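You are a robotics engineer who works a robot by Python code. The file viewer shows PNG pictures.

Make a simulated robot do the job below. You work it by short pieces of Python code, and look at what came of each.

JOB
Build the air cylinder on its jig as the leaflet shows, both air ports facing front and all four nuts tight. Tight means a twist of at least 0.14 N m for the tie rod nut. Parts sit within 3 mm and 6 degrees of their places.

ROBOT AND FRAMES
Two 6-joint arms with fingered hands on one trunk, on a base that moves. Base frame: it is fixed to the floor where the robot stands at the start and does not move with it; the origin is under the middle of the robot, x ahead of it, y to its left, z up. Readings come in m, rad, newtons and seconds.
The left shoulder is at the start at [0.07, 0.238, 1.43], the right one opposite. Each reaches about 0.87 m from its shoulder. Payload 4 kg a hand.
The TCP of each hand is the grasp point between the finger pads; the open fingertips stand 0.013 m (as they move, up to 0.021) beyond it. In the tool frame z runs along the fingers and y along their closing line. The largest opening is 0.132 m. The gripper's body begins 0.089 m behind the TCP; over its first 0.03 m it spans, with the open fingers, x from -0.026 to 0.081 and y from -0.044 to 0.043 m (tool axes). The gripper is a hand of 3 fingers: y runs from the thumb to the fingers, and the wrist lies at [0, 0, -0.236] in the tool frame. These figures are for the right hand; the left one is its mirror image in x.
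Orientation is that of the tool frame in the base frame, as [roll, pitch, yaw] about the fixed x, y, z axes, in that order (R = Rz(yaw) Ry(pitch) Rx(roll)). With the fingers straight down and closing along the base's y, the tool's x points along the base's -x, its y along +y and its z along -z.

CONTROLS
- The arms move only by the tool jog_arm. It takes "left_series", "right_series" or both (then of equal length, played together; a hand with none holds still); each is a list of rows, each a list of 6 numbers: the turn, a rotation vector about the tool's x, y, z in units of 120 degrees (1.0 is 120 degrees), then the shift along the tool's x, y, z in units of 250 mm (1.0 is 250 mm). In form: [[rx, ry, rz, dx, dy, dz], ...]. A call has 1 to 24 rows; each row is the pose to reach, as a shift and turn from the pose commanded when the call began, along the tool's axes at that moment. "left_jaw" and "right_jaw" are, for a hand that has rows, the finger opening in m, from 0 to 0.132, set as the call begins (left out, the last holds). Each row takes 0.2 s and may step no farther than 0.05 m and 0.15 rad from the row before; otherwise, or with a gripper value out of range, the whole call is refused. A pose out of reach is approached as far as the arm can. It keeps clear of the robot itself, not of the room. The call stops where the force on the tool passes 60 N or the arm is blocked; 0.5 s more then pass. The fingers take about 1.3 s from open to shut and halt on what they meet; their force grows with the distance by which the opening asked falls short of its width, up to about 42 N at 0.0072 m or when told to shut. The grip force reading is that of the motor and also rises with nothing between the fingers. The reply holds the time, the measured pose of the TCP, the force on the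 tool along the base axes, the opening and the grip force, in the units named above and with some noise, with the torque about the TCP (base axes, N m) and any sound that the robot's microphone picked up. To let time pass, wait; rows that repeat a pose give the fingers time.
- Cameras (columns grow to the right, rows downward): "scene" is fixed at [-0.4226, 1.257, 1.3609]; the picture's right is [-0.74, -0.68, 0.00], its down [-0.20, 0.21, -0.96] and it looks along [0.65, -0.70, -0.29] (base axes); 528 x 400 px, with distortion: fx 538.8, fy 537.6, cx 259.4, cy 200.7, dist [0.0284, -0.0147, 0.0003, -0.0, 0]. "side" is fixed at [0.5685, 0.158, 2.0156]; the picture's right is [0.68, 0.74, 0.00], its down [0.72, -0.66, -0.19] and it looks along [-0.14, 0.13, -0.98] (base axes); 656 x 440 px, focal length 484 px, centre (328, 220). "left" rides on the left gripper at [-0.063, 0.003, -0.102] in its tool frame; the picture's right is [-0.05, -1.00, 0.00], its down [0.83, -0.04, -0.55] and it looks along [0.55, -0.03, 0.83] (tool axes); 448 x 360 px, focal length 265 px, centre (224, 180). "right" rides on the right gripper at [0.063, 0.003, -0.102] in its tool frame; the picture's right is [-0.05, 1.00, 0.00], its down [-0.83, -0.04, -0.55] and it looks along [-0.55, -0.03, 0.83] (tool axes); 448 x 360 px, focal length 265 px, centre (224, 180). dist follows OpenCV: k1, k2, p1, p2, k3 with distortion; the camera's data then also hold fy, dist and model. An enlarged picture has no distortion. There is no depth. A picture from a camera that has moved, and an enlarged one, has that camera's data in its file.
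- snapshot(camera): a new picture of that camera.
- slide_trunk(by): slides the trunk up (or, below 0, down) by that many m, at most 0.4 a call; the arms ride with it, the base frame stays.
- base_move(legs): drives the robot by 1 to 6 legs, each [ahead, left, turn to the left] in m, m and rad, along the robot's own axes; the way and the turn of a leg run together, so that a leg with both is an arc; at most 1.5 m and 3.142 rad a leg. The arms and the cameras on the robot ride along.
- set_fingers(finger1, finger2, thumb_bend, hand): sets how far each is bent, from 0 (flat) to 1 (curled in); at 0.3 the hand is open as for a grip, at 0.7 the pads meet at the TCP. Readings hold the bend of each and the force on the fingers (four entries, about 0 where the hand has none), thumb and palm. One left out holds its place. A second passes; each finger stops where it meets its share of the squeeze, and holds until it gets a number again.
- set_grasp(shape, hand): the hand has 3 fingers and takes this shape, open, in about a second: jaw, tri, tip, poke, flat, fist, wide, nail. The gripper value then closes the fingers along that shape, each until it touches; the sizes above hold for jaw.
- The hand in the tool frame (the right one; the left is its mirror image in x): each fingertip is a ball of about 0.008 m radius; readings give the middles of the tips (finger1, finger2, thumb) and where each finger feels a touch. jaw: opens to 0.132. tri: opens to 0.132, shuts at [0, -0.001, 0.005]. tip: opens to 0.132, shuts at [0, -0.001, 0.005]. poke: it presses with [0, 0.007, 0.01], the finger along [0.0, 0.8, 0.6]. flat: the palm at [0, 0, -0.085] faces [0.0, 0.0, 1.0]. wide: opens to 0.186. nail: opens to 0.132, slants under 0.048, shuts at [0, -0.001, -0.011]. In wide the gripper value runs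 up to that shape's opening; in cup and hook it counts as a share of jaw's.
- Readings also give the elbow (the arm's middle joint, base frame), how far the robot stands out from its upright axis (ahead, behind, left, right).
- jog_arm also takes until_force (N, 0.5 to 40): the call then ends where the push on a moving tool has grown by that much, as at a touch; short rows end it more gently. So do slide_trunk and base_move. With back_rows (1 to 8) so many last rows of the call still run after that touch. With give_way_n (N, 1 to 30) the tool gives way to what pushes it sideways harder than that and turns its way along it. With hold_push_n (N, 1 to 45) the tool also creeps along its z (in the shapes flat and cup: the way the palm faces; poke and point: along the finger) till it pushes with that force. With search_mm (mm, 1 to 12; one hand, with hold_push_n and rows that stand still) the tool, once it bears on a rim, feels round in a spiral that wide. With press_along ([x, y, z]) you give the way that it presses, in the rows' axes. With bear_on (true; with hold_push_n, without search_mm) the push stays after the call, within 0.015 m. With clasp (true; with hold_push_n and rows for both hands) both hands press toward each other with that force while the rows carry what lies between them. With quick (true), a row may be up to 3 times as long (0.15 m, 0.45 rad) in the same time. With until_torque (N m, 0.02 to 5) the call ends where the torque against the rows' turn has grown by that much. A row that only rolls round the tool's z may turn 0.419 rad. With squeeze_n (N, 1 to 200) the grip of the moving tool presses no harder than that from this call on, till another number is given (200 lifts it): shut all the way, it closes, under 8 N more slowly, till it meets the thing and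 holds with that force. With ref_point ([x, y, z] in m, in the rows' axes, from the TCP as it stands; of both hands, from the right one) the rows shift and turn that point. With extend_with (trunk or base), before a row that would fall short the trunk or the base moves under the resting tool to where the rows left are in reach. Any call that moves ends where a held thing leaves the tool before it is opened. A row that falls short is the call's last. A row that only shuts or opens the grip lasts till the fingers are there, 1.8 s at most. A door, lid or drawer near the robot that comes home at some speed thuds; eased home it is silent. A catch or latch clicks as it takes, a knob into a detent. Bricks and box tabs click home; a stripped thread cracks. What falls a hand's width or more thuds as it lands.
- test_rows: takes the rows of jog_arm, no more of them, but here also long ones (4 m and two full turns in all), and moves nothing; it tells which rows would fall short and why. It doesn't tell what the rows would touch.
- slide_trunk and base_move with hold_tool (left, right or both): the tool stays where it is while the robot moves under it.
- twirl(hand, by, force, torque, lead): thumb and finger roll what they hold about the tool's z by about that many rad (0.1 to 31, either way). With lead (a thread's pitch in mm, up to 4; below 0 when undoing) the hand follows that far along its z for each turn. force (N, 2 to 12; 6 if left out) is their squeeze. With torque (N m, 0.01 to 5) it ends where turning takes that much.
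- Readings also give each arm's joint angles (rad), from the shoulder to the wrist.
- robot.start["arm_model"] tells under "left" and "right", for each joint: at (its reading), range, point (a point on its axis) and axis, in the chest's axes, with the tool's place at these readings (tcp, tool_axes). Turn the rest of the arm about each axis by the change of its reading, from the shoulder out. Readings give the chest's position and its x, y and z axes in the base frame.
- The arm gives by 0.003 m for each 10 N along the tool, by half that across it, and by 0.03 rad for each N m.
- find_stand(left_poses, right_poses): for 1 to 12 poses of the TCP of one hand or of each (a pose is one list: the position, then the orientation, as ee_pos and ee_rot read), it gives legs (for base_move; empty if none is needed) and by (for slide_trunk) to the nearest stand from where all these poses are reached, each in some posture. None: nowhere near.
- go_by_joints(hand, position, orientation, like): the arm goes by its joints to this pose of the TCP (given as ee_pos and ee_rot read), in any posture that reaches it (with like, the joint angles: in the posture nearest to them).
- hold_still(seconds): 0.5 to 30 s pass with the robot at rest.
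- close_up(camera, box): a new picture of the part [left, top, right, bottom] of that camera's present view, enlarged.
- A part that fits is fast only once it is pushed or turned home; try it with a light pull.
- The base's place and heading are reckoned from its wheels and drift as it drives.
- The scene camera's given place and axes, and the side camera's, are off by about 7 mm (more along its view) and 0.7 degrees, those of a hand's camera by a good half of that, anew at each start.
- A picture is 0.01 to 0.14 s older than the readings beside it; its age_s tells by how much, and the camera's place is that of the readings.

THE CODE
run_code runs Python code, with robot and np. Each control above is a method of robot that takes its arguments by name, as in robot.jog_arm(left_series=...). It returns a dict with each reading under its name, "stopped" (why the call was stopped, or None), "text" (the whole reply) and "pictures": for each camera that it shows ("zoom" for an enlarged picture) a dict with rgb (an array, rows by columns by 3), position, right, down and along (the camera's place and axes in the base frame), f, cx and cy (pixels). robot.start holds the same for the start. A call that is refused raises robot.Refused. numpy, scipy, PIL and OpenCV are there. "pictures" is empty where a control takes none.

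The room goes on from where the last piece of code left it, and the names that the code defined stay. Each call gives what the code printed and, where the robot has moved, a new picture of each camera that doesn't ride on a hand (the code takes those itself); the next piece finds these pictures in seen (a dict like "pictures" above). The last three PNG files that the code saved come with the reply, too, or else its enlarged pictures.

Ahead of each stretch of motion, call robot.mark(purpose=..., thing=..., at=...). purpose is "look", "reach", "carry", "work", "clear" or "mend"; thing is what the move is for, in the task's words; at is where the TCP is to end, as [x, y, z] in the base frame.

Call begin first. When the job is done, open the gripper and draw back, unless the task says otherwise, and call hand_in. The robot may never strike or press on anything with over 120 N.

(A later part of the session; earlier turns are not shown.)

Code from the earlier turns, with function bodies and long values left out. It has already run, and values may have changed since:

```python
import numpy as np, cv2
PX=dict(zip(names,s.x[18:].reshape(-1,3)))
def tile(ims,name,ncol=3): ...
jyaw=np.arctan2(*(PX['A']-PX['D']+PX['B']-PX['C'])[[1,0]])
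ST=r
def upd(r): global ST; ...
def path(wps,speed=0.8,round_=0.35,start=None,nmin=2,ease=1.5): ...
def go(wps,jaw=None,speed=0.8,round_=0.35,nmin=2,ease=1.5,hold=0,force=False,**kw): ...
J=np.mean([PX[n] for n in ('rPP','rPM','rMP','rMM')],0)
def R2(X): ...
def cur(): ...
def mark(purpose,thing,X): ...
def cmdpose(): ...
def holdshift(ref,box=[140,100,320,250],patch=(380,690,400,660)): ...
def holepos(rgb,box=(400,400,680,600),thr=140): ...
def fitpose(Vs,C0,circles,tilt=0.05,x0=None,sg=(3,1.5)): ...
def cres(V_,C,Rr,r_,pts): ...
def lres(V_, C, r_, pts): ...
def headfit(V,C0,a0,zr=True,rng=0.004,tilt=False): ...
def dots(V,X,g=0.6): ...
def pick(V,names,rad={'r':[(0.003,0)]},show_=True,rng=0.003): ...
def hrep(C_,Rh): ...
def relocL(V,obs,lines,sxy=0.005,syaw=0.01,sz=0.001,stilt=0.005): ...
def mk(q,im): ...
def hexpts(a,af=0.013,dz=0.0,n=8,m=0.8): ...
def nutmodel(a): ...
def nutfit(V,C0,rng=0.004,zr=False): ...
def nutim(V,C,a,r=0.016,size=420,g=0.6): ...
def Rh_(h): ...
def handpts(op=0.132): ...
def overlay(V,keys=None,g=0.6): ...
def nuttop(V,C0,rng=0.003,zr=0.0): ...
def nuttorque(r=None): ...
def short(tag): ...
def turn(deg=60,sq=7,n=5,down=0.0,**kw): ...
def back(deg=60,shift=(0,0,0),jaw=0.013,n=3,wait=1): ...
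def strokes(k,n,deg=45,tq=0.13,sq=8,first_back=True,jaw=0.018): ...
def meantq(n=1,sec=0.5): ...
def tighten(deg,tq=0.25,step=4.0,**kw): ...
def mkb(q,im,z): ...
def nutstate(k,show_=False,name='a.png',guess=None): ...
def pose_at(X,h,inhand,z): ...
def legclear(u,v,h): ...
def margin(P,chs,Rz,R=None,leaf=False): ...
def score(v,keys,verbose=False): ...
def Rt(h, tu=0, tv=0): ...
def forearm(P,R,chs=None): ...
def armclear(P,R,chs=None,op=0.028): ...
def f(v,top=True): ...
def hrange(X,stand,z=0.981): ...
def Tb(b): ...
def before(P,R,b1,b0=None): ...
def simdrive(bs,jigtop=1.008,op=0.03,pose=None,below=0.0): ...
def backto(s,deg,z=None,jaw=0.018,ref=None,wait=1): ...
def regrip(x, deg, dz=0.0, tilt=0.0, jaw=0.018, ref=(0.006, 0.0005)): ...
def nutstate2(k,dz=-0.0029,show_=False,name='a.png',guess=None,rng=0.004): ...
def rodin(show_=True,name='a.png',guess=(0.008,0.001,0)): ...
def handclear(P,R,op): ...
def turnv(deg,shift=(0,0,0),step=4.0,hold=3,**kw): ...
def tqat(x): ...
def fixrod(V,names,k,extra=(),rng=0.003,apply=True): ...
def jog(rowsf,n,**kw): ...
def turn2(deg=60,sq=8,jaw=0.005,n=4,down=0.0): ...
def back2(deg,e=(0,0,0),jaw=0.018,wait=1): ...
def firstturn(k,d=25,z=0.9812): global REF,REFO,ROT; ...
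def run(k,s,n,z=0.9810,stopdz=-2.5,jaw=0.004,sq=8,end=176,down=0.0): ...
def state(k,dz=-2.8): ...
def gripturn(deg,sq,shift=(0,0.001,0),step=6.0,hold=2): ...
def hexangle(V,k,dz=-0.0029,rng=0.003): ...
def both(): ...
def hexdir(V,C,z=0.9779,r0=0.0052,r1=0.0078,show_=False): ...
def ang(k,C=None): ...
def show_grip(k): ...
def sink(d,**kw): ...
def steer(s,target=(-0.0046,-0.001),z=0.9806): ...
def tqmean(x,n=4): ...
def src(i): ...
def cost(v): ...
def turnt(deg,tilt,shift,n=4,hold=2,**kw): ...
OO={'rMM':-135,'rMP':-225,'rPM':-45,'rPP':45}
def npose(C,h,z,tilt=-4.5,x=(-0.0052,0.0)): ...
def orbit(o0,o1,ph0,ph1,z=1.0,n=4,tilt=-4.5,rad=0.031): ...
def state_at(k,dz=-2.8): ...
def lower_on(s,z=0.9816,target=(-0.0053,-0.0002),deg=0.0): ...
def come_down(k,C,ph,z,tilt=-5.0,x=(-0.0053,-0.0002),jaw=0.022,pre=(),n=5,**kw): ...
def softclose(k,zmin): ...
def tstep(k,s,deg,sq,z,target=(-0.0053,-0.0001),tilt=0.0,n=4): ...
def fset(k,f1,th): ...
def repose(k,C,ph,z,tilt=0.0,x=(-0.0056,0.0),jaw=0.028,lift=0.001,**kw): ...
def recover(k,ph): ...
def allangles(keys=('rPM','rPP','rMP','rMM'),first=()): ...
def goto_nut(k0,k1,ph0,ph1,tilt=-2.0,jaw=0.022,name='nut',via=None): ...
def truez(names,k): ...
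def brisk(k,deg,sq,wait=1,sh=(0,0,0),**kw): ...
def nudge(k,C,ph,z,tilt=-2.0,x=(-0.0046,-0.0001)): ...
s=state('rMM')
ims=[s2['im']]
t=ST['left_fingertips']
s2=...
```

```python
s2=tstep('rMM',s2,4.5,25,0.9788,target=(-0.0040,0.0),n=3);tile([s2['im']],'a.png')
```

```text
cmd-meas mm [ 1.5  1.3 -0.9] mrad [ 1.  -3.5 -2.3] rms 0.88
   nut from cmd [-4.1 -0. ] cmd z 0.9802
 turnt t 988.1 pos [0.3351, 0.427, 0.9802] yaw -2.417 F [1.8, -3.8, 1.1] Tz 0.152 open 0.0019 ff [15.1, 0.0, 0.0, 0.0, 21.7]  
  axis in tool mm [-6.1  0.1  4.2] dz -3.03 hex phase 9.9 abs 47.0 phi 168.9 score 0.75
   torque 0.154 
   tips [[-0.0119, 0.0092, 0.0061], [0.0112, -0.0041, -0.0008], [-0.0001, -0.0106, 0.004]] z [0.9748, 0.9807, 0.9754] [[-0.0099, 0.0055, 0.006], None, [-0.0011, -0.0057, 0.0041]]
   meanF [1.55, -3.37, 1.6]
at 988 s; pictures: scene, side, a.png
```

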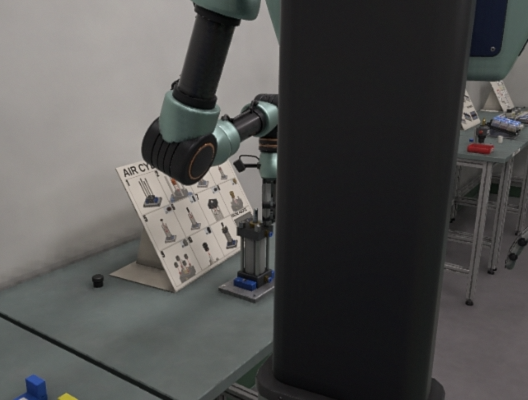

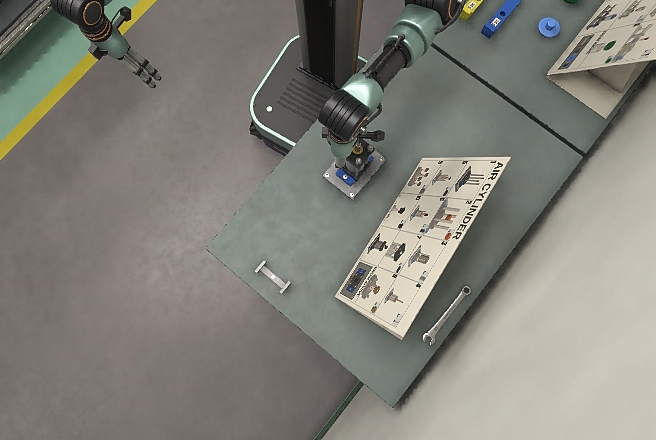

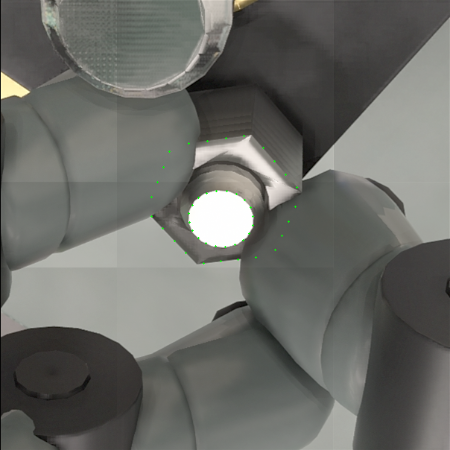

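```python
turnt(2.0,0,(0,0,0),n=2,hold=1,squeeze_n=31)
s2=show_grip('rMM');tile([s2['im']],'a.png')
if s2['tq']>0.12: tqmean(s2['x'],2)
```

```text
turnt t 988.9 pos [0.3349, 0.4268, 0.9799] yaw -2.447 F [3.2, -3.5, 1.1] Tz 0.176 open 0.002 ff [19.6, 0.0, 0.0, 0.0, 28.2]  
  axis in tool mm [-6.3  0.4  3.9] dz -3.1 hex phase 10.4 abs 45.9 phi 167.2 score 0.74
   torque 0.18 
   tips [[-0.0119, 0.0092, 0.0061], [0.0119, -0.0047, -0.0013], [0.0004, -0.0096, 0.0033]] z [0.9745, 0.9809, 0.9759] [[-0.0112, 0.0063, 0.0059], None, [-0.0004, -0.004, 0.0039]]
torque [0.156 0.205] mean 0.18
at 990 s; pictures: scene, side, a.png
```

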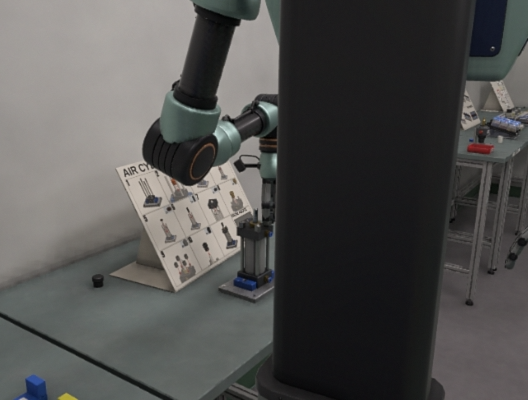

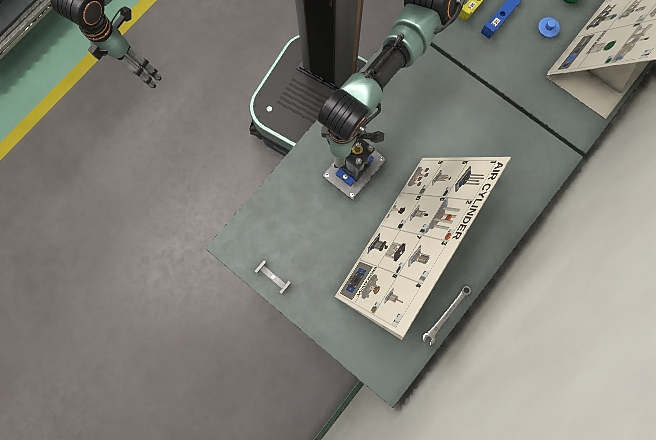

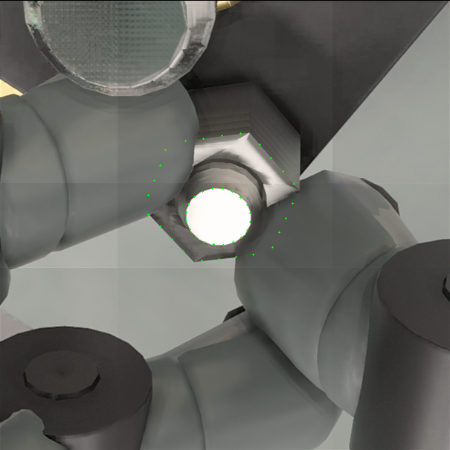

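```python
turnt(3.0,0,(0,0,0),n=2,hold=1,squeeze_n=33)
s2=show_grip('rMM');ims=[s2['im']]
def letgo(name,jaw=0.018):
    P,R=cur();mark('clear',name,P+[0,0,0.02]);up=R.T@[0,0,1.0]
    upd(robot.jog_arm(left_series=[[0,0,0,*map(float,up*d/0.25)] for d in (0.001,0.002)],squeeze_n=10));short('ease')
    upd(robot.jog_arm(left_series=[[0,0,0,*map(float,up*d/0.25)] for d in (0.001,0.003,0.008,0.014,0.019)],left_jaw=jaw));short('open')
letgo('third nut')
A=allangles(('rMM','rPM','rPP','rMP'),first=ims)
```

```text
turnt t 990.6 pos [0.3346, 0.4269, 0.9799] yaw -2.504 F [0.9, -2.8, 1.0] Tz 0.155 open 0.002 ff [21.6, 0.0, 0.0, 0.1, 29.8]  
  axis in tool mm [-6.4  0.5  3.9] dz -3.03 hex phase 11.0 abs 43.2 phi 163.9 score 0.74
   torque 0.157 
   tips [[-0.0116, 0.0105, 0.0071], [0.0124, -0.0062, -0.0008], [0.0004, -0.0096, 0.0033]] z [0.9736, 0.9802, 0.9759] [[-0.0095, 0.0062, 0.0062], None, [0.0, -0.006, 0.0044]]
ease t 991.5 pos [0.3341, 0.4283, 0.9813] yaw -2.506 F [0.9, -3.0, 0.5] Tz 0.126 open 0.0008 ff [8.7, 0.0, 0.1, 0.0, 12.5]  
open t 993.0 pos [0.333, 0.4304, 0.9993] yaw -2.508 F [-0.7, 0.0, 0.1] Tz 0.018 open 0.0174 ff [0.0, 0.0, 0.1, 0.1, 0.0]  
rMM dir 45.2 ring 0.98
rPM dir 19.0 ring 0.99
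rPP dir 52.6 ring 0.37
rMP dir 33.6 ring 0.9
at 993 s; pictures: scene, side, a.png
```

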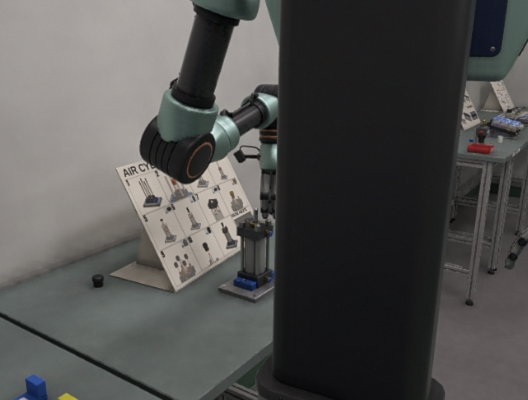

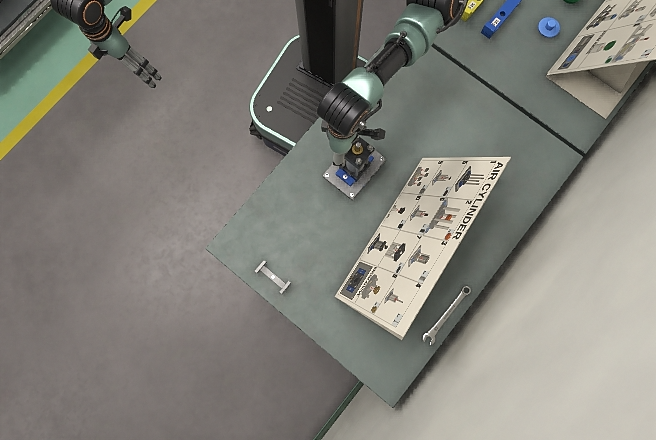

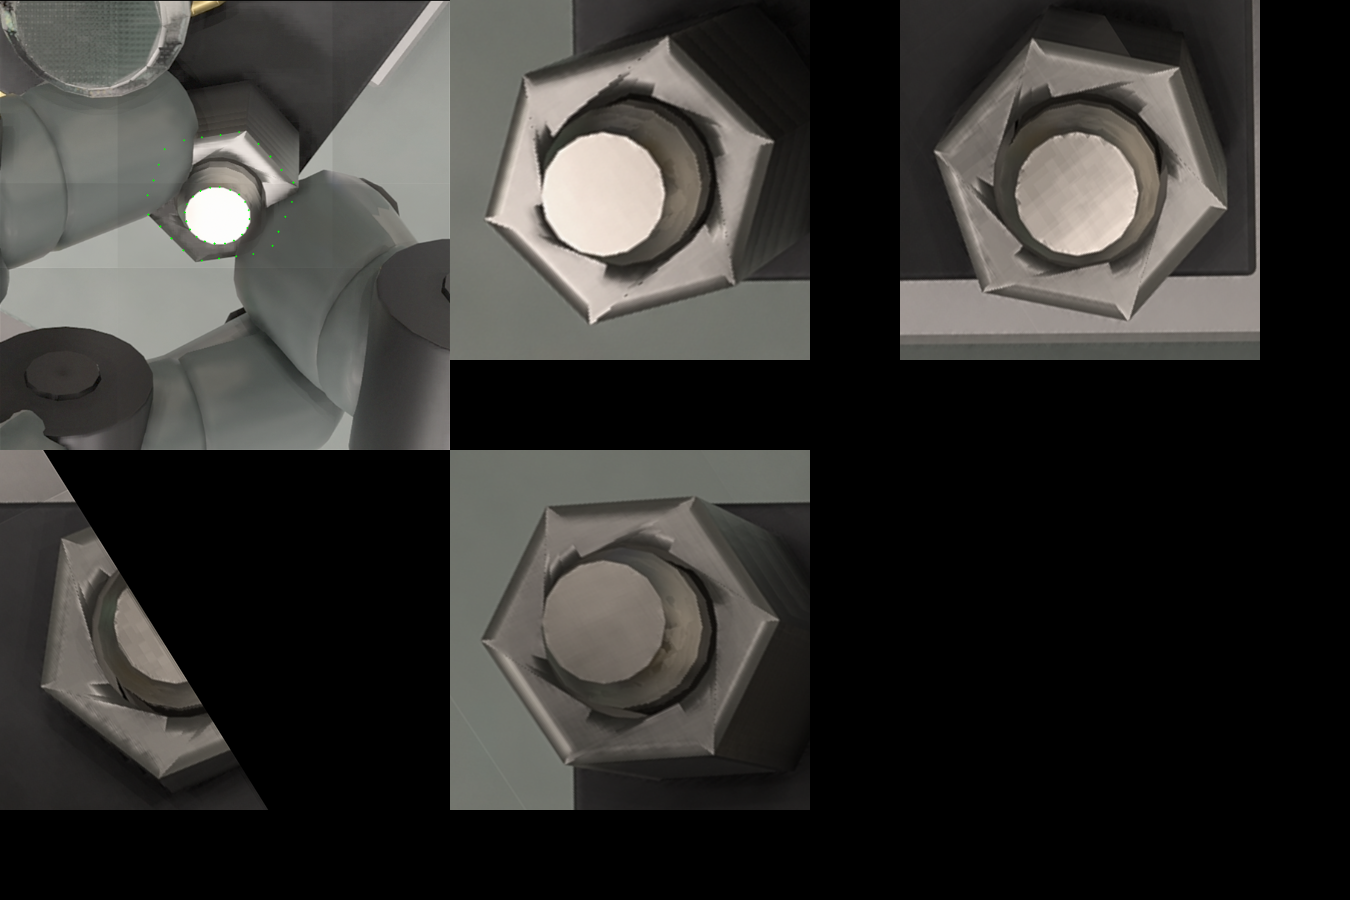

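```python
def goto_nut(k0,k1,ph0,ph1,tilt=-4.5,jaw=0.022,name='nut',lifted=True):
    P,R=cur();o0,o1=OO[k0],OO[k1]
    if k1=='rMP' and k0=='rPP': o1=135
    n=max(4,int(abs(o1-o0)/22.5));arc_=[]
    for t in np.linspace(0,1,n+1)[1:-1]:
        o=o0+(o1-o0)*t;C=J[:2]+0.031*np.array([np.cos(np.radians(o)+jyaw),np.sin(np.radians(o)+jyaw)])
        arc_.append(npose(C,o+ph0+(ph1-ph0)*t-360,1.002,tilt))
    h1=o1+ph1-360
    wps=([] if lifted else [(np.r_[P[:2],0.999],R)])+arc_+[npose(PX[k1],h1,1.0,tilt),npose(PX[k1],h1,0.992,tilt)]
    pp=path(wps,0.8,0.25);cl=np.array([handclear(*p_,jaw) for p_ in pp[1:]]).min(0);print('clear',cl,len(pp))
    assert cl.min()>0.002
    mark('reach',name,npose(PX[k1],h1,0.9805,tilt)[0])
    return go(wps,jaw=jaw,speed=0.8,round_=0.25,squeeze_n=8)
r=goto_nut('rMM','rPP',164,182.5,name='fourth nut (final round)')
s=state_at('rPP');A=allangles(('rPP','rPM','rMM','rMP'),first=[s['im']])
z_=truez(['rPP','rPM','rMP'],'rPP')
```

```text
clear [0.0104 0.0131 0.0089 0.0141 0.0057 0.0078] 32
t 1000.1 stop None pos [0.3774, 0.4818, 0.9926] rot [3.067, 0.0, 0.958] F [0.3, 1.1, -0.9] T [-0.01, -0.01, -0.01] open 0.0214 grip 0.0
   ff [0.1, 0.0, 0.1, 0.0, 0.0, 0.1] tips [[-0.0116, 0.0192, 0.0066], [0.0119, 0.0189, 0.005], [-0.0005, -0.0202, 0.0037]] q [-0.375, 0.7, 0.0, 2.072, 0.579, -1.548, 0.977] chest [-0.0765, 0.6852, 1.4852]
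   >> left joints allow a turn about the tool's z of: [3.84, -1.92]
  axis in tool mm [-3.7 -1.7 16.5] dz -3.2 hex phase 0.9 abs 51.4 phi -177.8 score 0.64
rPP dir 51.8 ring 0.8
rPM dir 18.7 ring 0.76
rMM dir 45.0 ring 0.44
rMP dir 34.1 ring 0.98
reloc [0.0002, -0.0002, -0.0007, 0.0003, -0.0002, -0.0017] sd [0.0001, 0.0001, 0.0003, 0.0039, 0.004, 0.0034] res [[-0.3, 0.3], [0.3, -0.0], [-0.1, -0.3]]
rod top in tool [-4.1 -1.3 10.7] rod axis in tool [ 0.0004  0.0745 -0.9972]
read 0.9926000000000009 true TCP z 0.9918
at 1000 s; pictures: scene, side, a.png, c.png
```

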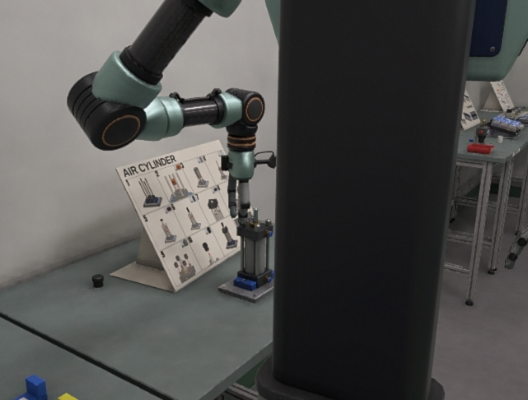

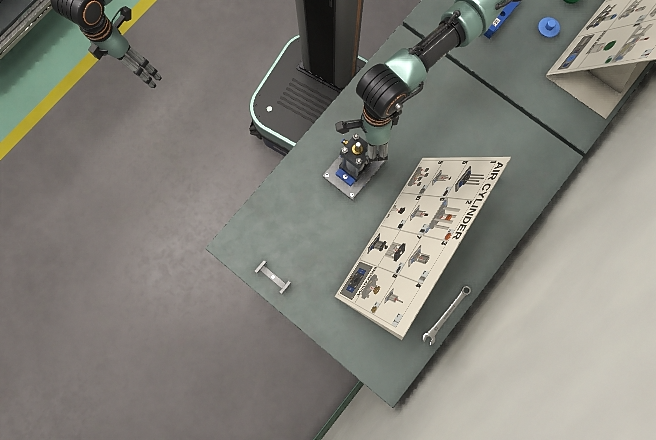

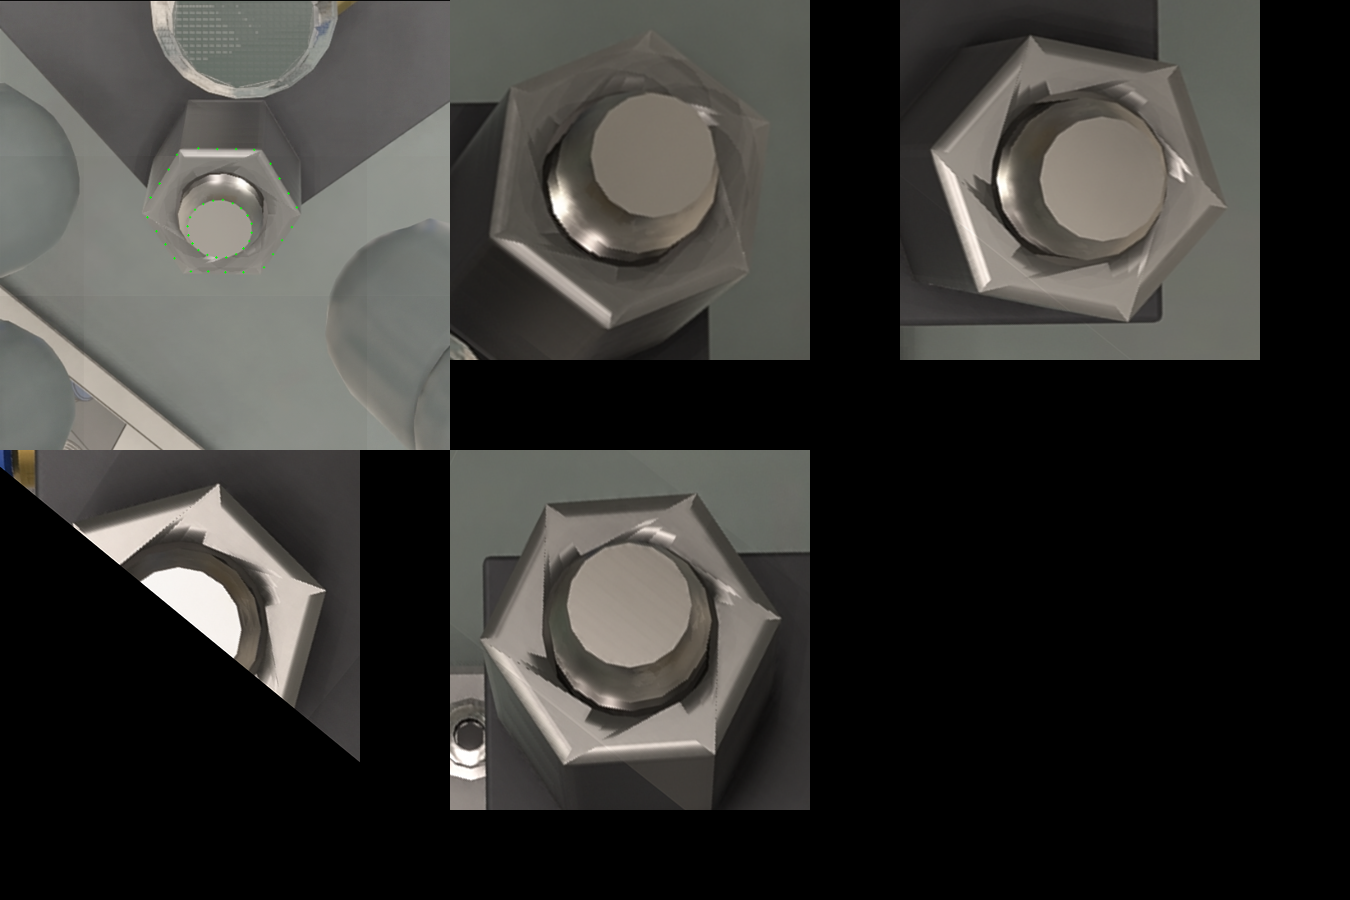

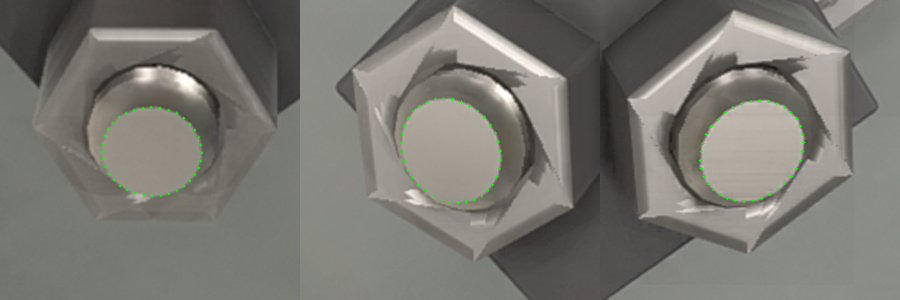

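```python
come_down('rPP',s['C'],182.5,0.9809,tilt=-4.5,x=(-0.0052,-0.0012),jaw=0.022)
s,s2=softclose('rPP',0.9803);cmdpose()
```

```text
cmd-meas mm [0.3 0.8 0.1] mrad [-0.3 -2.9  2.2] rms 0.77
down t 1001.4 pos [0.3805, 0.482, 0.9801] yaw 0.955 F [0.1, 0.5, -0.2] Tz 0.011 open 0.0214 ff [0.1, 0.0, 0.1, 0.0, 0.0]  
  axis in tool mm [-5.5 -2.4  3.9] dz -2.94 hex phase 1.0 abs 51.3 phi -178.0 score 0.67
   torque 0.012 
[0.37053577 0.46769896 0.9801    ] None
cmd-meas mm [-2.   0.8  0.7] mrad [-5.6 -2.4 -0.2] rms 0.67
at 1001 s; pictures: scene, side, a.png
```

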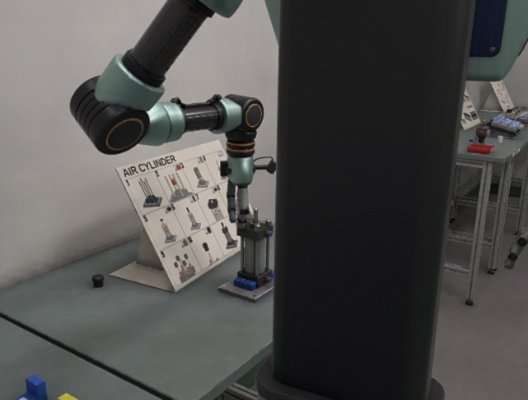

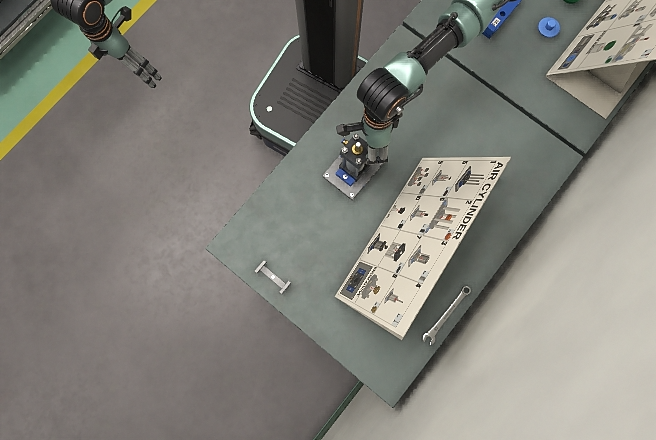

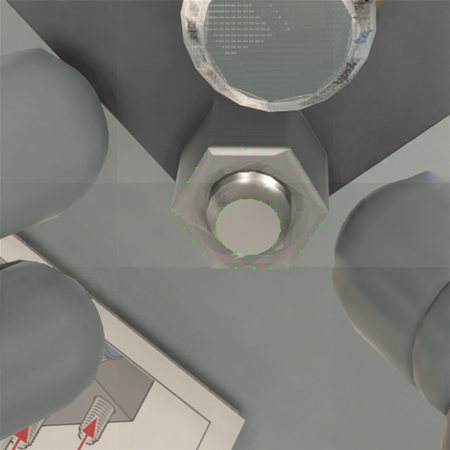

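```python
mark('work','fourth nut: tighten it again',np.r_[PX['rPP'][:2],0.980])
upd(robot.jog_arm(left_series=[[0,0,0,0,0,-0.0005/0.25]]*4,left_jaw=0.002,squeeze_n=8));short('soft')
s2=show_grip('rPP');ims=[s2['im']]
t=ST['left_fingertips'];print('gap',t[0][1]-t[2][1],ST['left_grasp_force']);cmdpose()
tile(ims,'a.png')
```

```text
soft t 1003.3 pos [0.3797, 0.4829, 0.9817] yaw 0.955 F [0.7, 0.7, 0.6] Tz -0.021 open 0.006 ff [3.2, 0.0, 0.1, 0.0, 3.6]  
  axis in tool mm [-4.7 -1.8  5.6] dz -3.06 hex phase 2.0 abs 52.4 phi -178.0 score 0.68
   torque -0.019 
   tips [[-0.0124, 0.0089, 0.0063], [0.0118, 0.0051, 0.0035], [0.0002, -0.0135, 0.0038]] z [0.976, 0.9786, 0.9769] [[-0.0092, 0.0042, 0.0048], None, [-0.0026, -0.0083, 0.0044]]
gap 0.0224 4.6
cmd-meas mm [-1.1 -0.1 -0.6] mrad [-5.4 -3.2  2. ] rms 0.79
at 1003 s; pictures: scene, side, a.png
```

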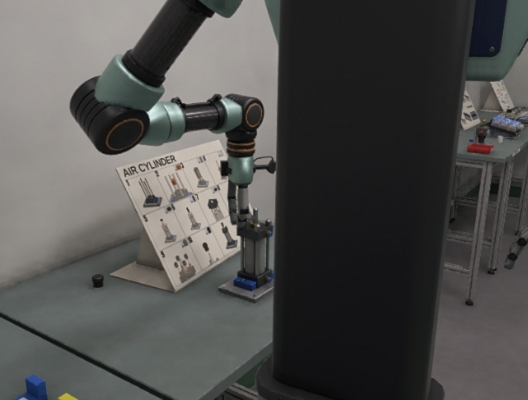

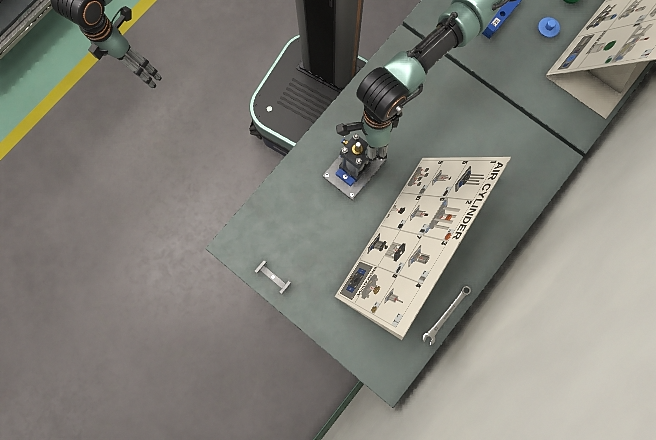

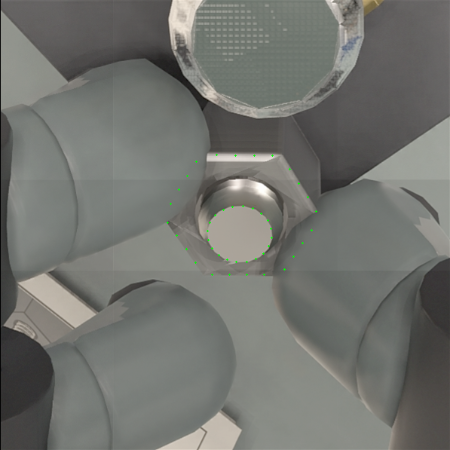

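```python
s2=tstep('rPP',s2,5.5,17,0.9797,target=(-0.0048,-0.0015),n=3);ims=[s2['im']]
t=ST['left_fingertips'];P,R=cur()
if t[0][1]-t[2][1]>0.019 and 0.9792<P[2]<0.9812 and -0.0065<s2['x'][0]<-0.004 and s2['ph']<10:
    s2=tstep('rPP',s2,4.5,25,0.9783,target=(-0.0048,-0.0015),n=3);ims.append(s2['im'])
tile(ims,'a.png')
```

```text
cmd-meas mm [-1.1 -0.1 -0.6] mrad [-5.4 -3.2  2. ] rms 0.79
   nut from cmd [-4.  -0.9] cmd z 0.9811
 turnt t 1004.4 pos [0.3785, 0.4835, 0.9814] yaw 0.863 F [-2.6, 3.1, 2.0] Tz 0.092 open 0.0028 ff [10.2, 0.0, 0.0, 0.0, 14.2]  
  axis in tool mm [-4.6 -0.9  5.3] dz -3.04 hex phase 6.7 abs 51.8 phi 176.8 score 0.65
   torque 0.088 
   tips [[-0.0124, 0.0089, 0.0063], [0.0121, -0.0027, 0.0009], [-0.0004, -0.0118, 0.0033]] z [0.9758, 0.9803, 0.9772] [[-0.0096, 0.0045, 0.0055], None, [-0.0019, -0.0074, 0.004]]
   meanF [-1.81, 2.54, 1.86]
at 1004 s; pictures: scene, side, a.png
```

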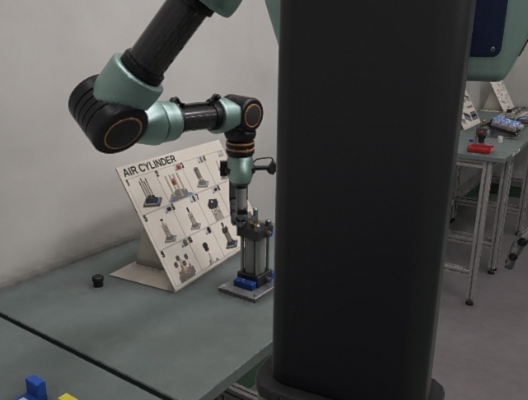

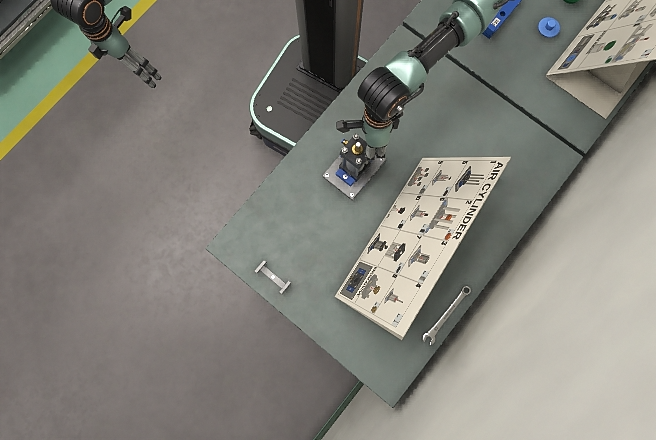

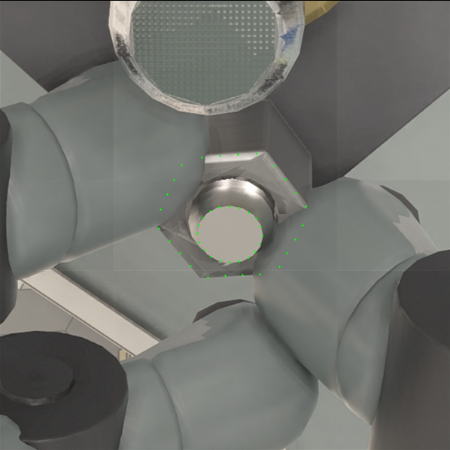

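```python
s2=tstep('rPP',s2,4.5,24,0.978,target=(-0.0052,-0.0015),n=3);tile([s2['im']],'a.png')
```

```text
cmd-meas mm [ 1.1 -0.8 -1.6] mrad [-1.1 -2.1 -3.3] rms 0.67
   nut from cmd [-4.7 -2.1] cmd z 0.9798
 turnt t 1005.5 pos [0.3787, 0.4835, 0.9809] yaw 0.788 F [-3.0, 1.9, 4.6] Tz 0.179 open 0.0026 ff [15.3, 0.1, 0.1, 0.0, 20.7]  
  axis in tool mm [-4.7 -0.5  4.9] dz -3.09 hex phase 10.5 abs 51.3 phi 172.5 score 0.64
   torque 0.176 
   tips [[-0.0128, 0.0101, 0.006], [0.0121, -0.0049, 0.0], [-0.0001, -0.0124, 0.0036]] z [0.9757, 0.9805, 0.9764] [[-0.0095, 0.0051, 0.0056], None, [-0.0009, -0.0063, 0.0038]]
   meanF [-2.87, 1.41, 4.27]
at 1006 s; pictures: scene, side, a.png
```

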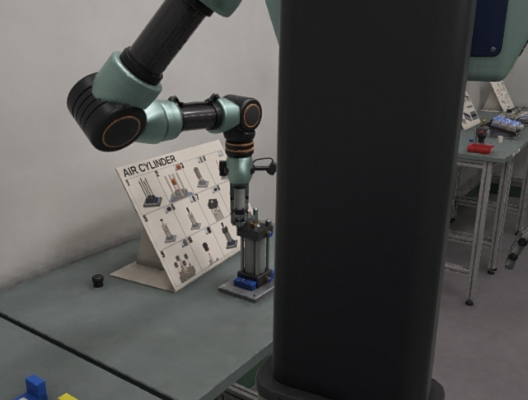

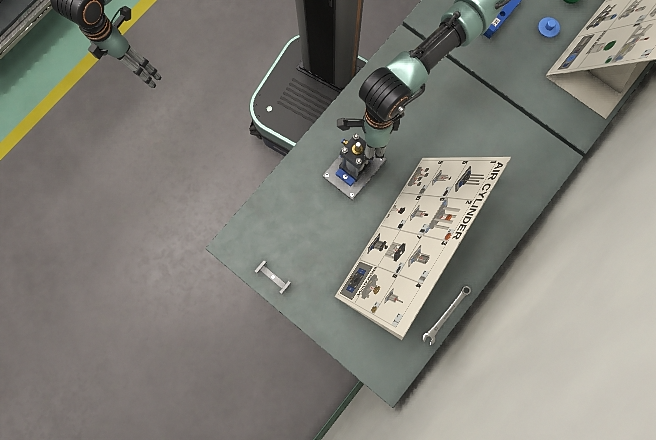

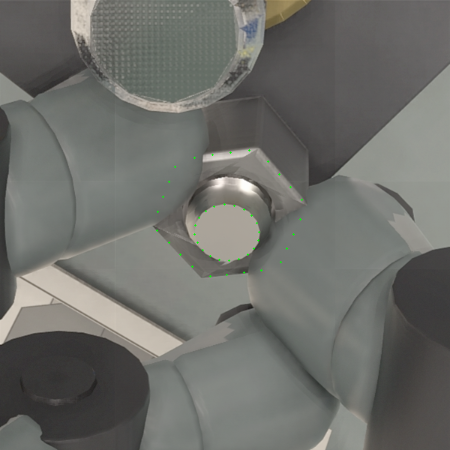

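```python
s2=tstep('rPP',s2,4,30,0.9772,target=(-0.0052,-0.0015),n=3);tile([s2['im']],'a.png')
```

```text
cmd-meas mm [ 1.3 -0.4 -3.1] mrad [-0.9 -4.8 -7.4] rms 0.8
   nut from cmd [-5.3 -1.5] cmd z 0.9778
 turnt t 1006.6 pos [0.3793, 0.4827, 0.98] yaw 0.717 F [-2.5, 1.5, 2.4] Tz 0.155 open 0.0027 ff [19.3, 0.0, 0.0, 0.0, 26.4]  
  axis in tool mm [-5.3 -0.3  4. ] dz -3.06 hex phase 10.1 abs 46.8 phi 168.4 score 0.68
   torque 0.155 
   tips [[-0.0128, 0.0101, 0.006], [0.0126, -0.0063, -0.0004], [0.0, -0.0113, 0.0029]] z [0.9749, 0.9799, 0.9762] [[-0.01, 0.0053, 0.0042], None, [-0.0001, -0.0066, 0.0024]]
   meanF [-3.11, 1.67, 2.96]
at 1007 s; pictures: scene, side, a.png
```

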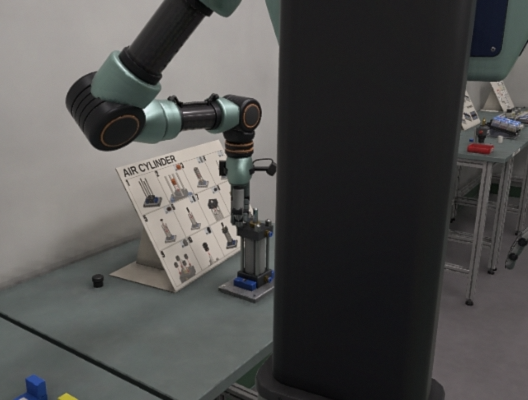

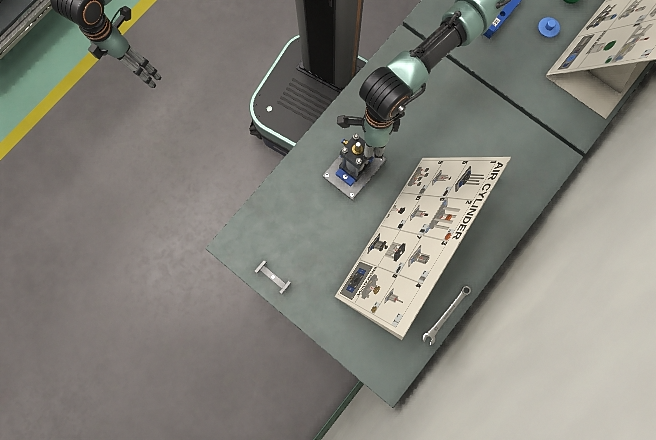

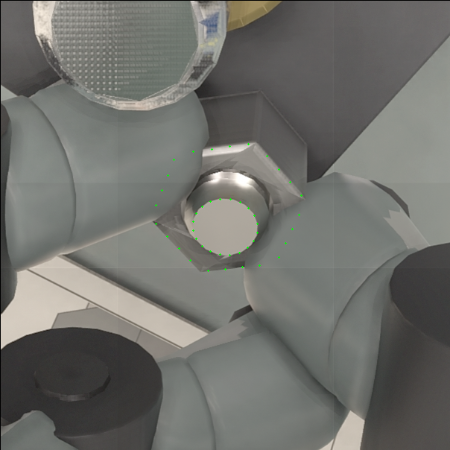

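```python
turnt(5.0,0,(0,0,0.0003),n=3,hold=1,squeeze_n=34)
s2=show_grip('rPP');tile([s2['im']],'a.png')
if s2['tq']>0.12 and s2['ph']<14: tqmean(s2['x'],2)
```

```text
turnt t 1007.6 pos [0.3795, 0.4823, 0.9796] yaw 0.628 F [-1.8, 3.2, 4.8] Tz 0.21 open 0.0026 ff [21.1, 0.1, 0.1, 0.0, 30.5]  
  axis in tool mm [-5.1 -0.2  3.6] dz -3.2 hex phase 11.5 abs 43.2 phi 163.3 score 0.66
   torque 0.209 
   tips [[-0.0128, 0.0101, 0.006], [0.0123, -0.0071, -0.001], [0.0, -0.0113, 0.0029]] z [0.9745, 0.98, 0.9758] [[-0.01, 0.0057, 0.0055], None, [-0.0002, -0.0064, 0.0029]]
torque [0.164 0.162] mean 0.163
at 1009 s; pictures: scene, side, a.png
```

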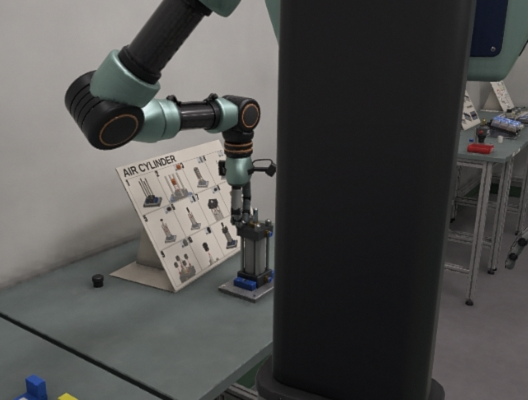

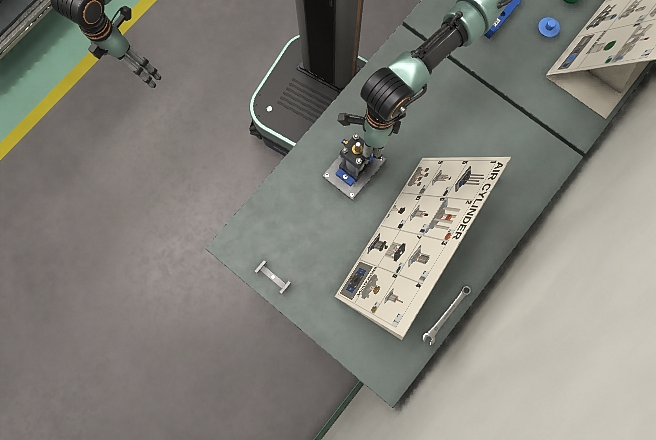

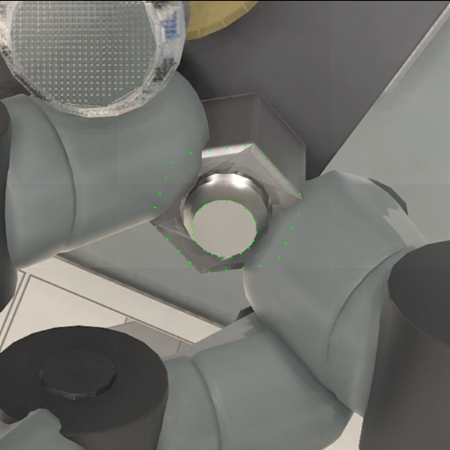

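```python
turnt(3.0,0,(0,0,0),n=2,hold=1,squeeze_n=37)
s2=show_grip('rPP');ims=[s2['im']]
letgo('fourth nut',jaw=0.017)
A=allangles(('rPP','rPM','rMP','rMM'),first=ims)
```

```text
turnt t 1009.3 pos [0.3797, 0.4815, 0.9791] yaw 0.581 F [-4.3, 3.1, 5.6] Tz 0.227 open 0.0027 ff [23.4, 0.0, 0.0, 0.0, 34.0]  
  axis in tool mm [-5.4 -0.2  3.1] dz -3.15 hex phase 14.2 abs 43.2 phi 160.6 score 0.68
   torque 0.227 
   tips [[-0.0128, 0.0101, 0.006], [0.0123, -0.0071, -0.001], [0.0, -0.0113, 0.0029]] z [0.9739, 0.9796, 0.9754] [[-0.0102, 0.0048, 0.0047], None, [-0.0002, -0.007, 0.0031]]
ease t 1010.3 pos [0.3807, 0.4814, 0.9807] yaw 0.581 F [-1.8, -1.5, 1.4] Tz 0.109 open 0.0018 ff [11.0, 0.0, 0.1, 0.0, 11.4]  
open t 1011.7 pos [0.3809, 0.482, 0.9989] yaw 0.577 F [0.7, 0.1, -0.6] Tz -0.002 open 0.0177 ff [0.0, 0.1, 0.0, 0.0, 0.2]  
rPP dir 42.4 ring 0.82
rPM dir 18.8 ring 0.88
rMP dir 34.1 ring 0.99
rMM dir 45.1 ring 0.39
at 1012 s; pictures: scene, side, a.png
```

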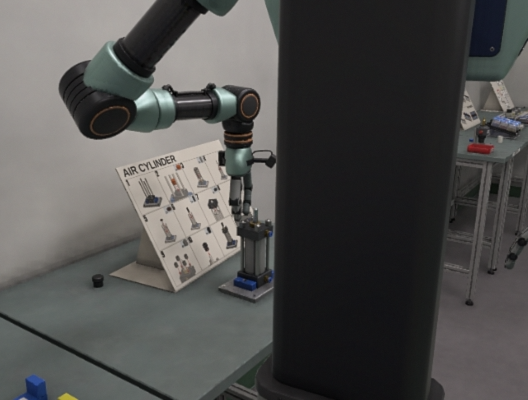

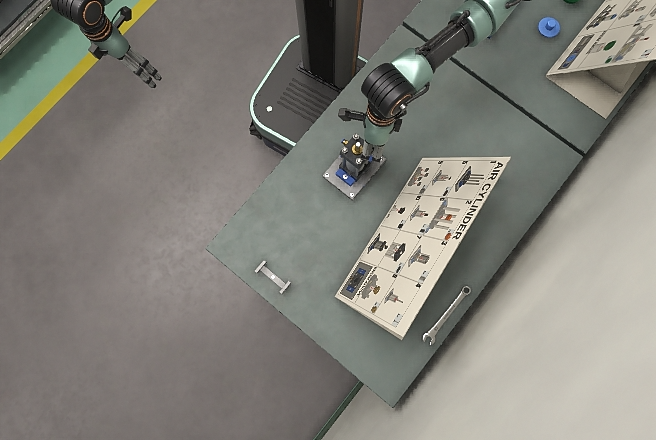

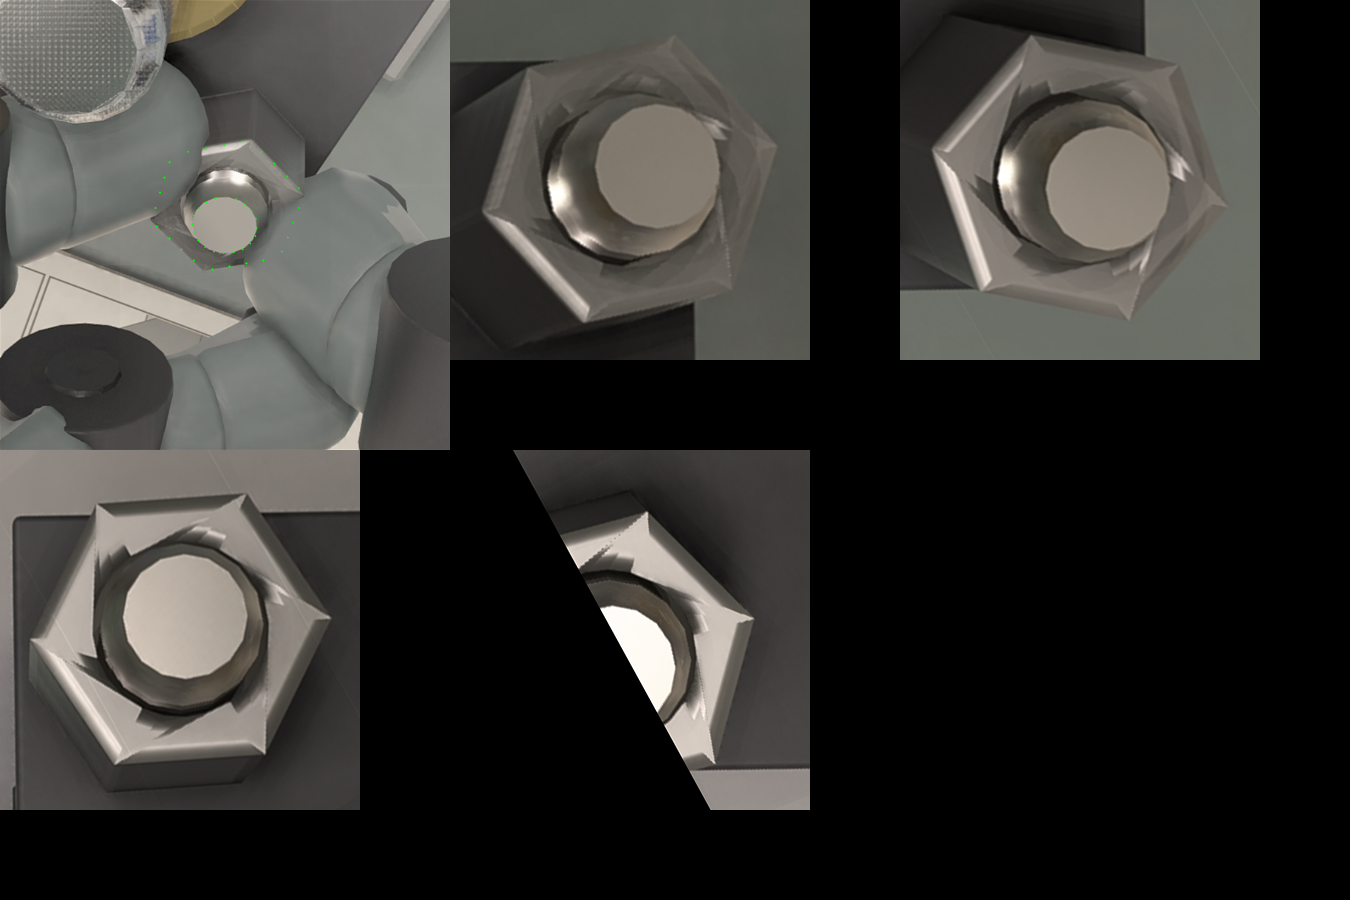

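```python
r=goto_nut('rPP','rMP',160.6,194.5,name='first nut (final round)')
s=state_at('rMP');A=allangles(('rMP','rPP','rMM','rPM'),first=[s['im']])
z_=truez(['rPP','rMM','rMP'],'rMP')
```

```text
clear [0.0099 0.0155 0.0145 0.0057 0.0088 0.0138] 21
t 1016.4 stop None pos [0.3298, 0.4734, 0.9903] rot [3.061, 0.0, 2.732] F [0.1, 0.0, -1.1] T [-0.02, 0.01, -0.03] open 0.0223 grip 0.1
   ff [0.1, 0.0, 0.1, 0.0, 0.1, 0.0] tips [[-0.0122, 0.0195, 0.005], [0.0123, 0.0189, 0.0052], [0.0003, -0.0207, 0.0035]] q [-0.255, 0.394, 0.0, 2.061, 0.347, -1.838, 2.611] chest [-0.077, 0.6855, 1.4854]
   >> left joints allow a turn about the tool's z of: [5.585, -0.349]
  axis in tool mm [-4.1  0.5 14.4] dz -2.81 hex phase 1.7 abs 33.8 phi -166.3 score 0.75
rMP dir 30.1 ring 0.44
rPP dir 42.5 ring 0.9
rMM dir 45.1 ring 0.94
rPM dir 18.9 ring 0.68
reloc [0.0002, -0.0002, 0.0026, 0.008, 0.0078, -0.0052] sd [0.0001, 0.0001, 0.0004, 0.0039, 0.0039, 0.0034] res [[5.9, -4.2], [-3.5, -7.2], [-3.1, 13.1]]
rod top in tool [-4.1  0.4 11.9] rod axis in tool [ 0.0103  0.0848 -0.9963]
read 0.9903000000000008 true TCP z 0.9928
at 1016 s; pictures: scene, side, a.png, c.png
```

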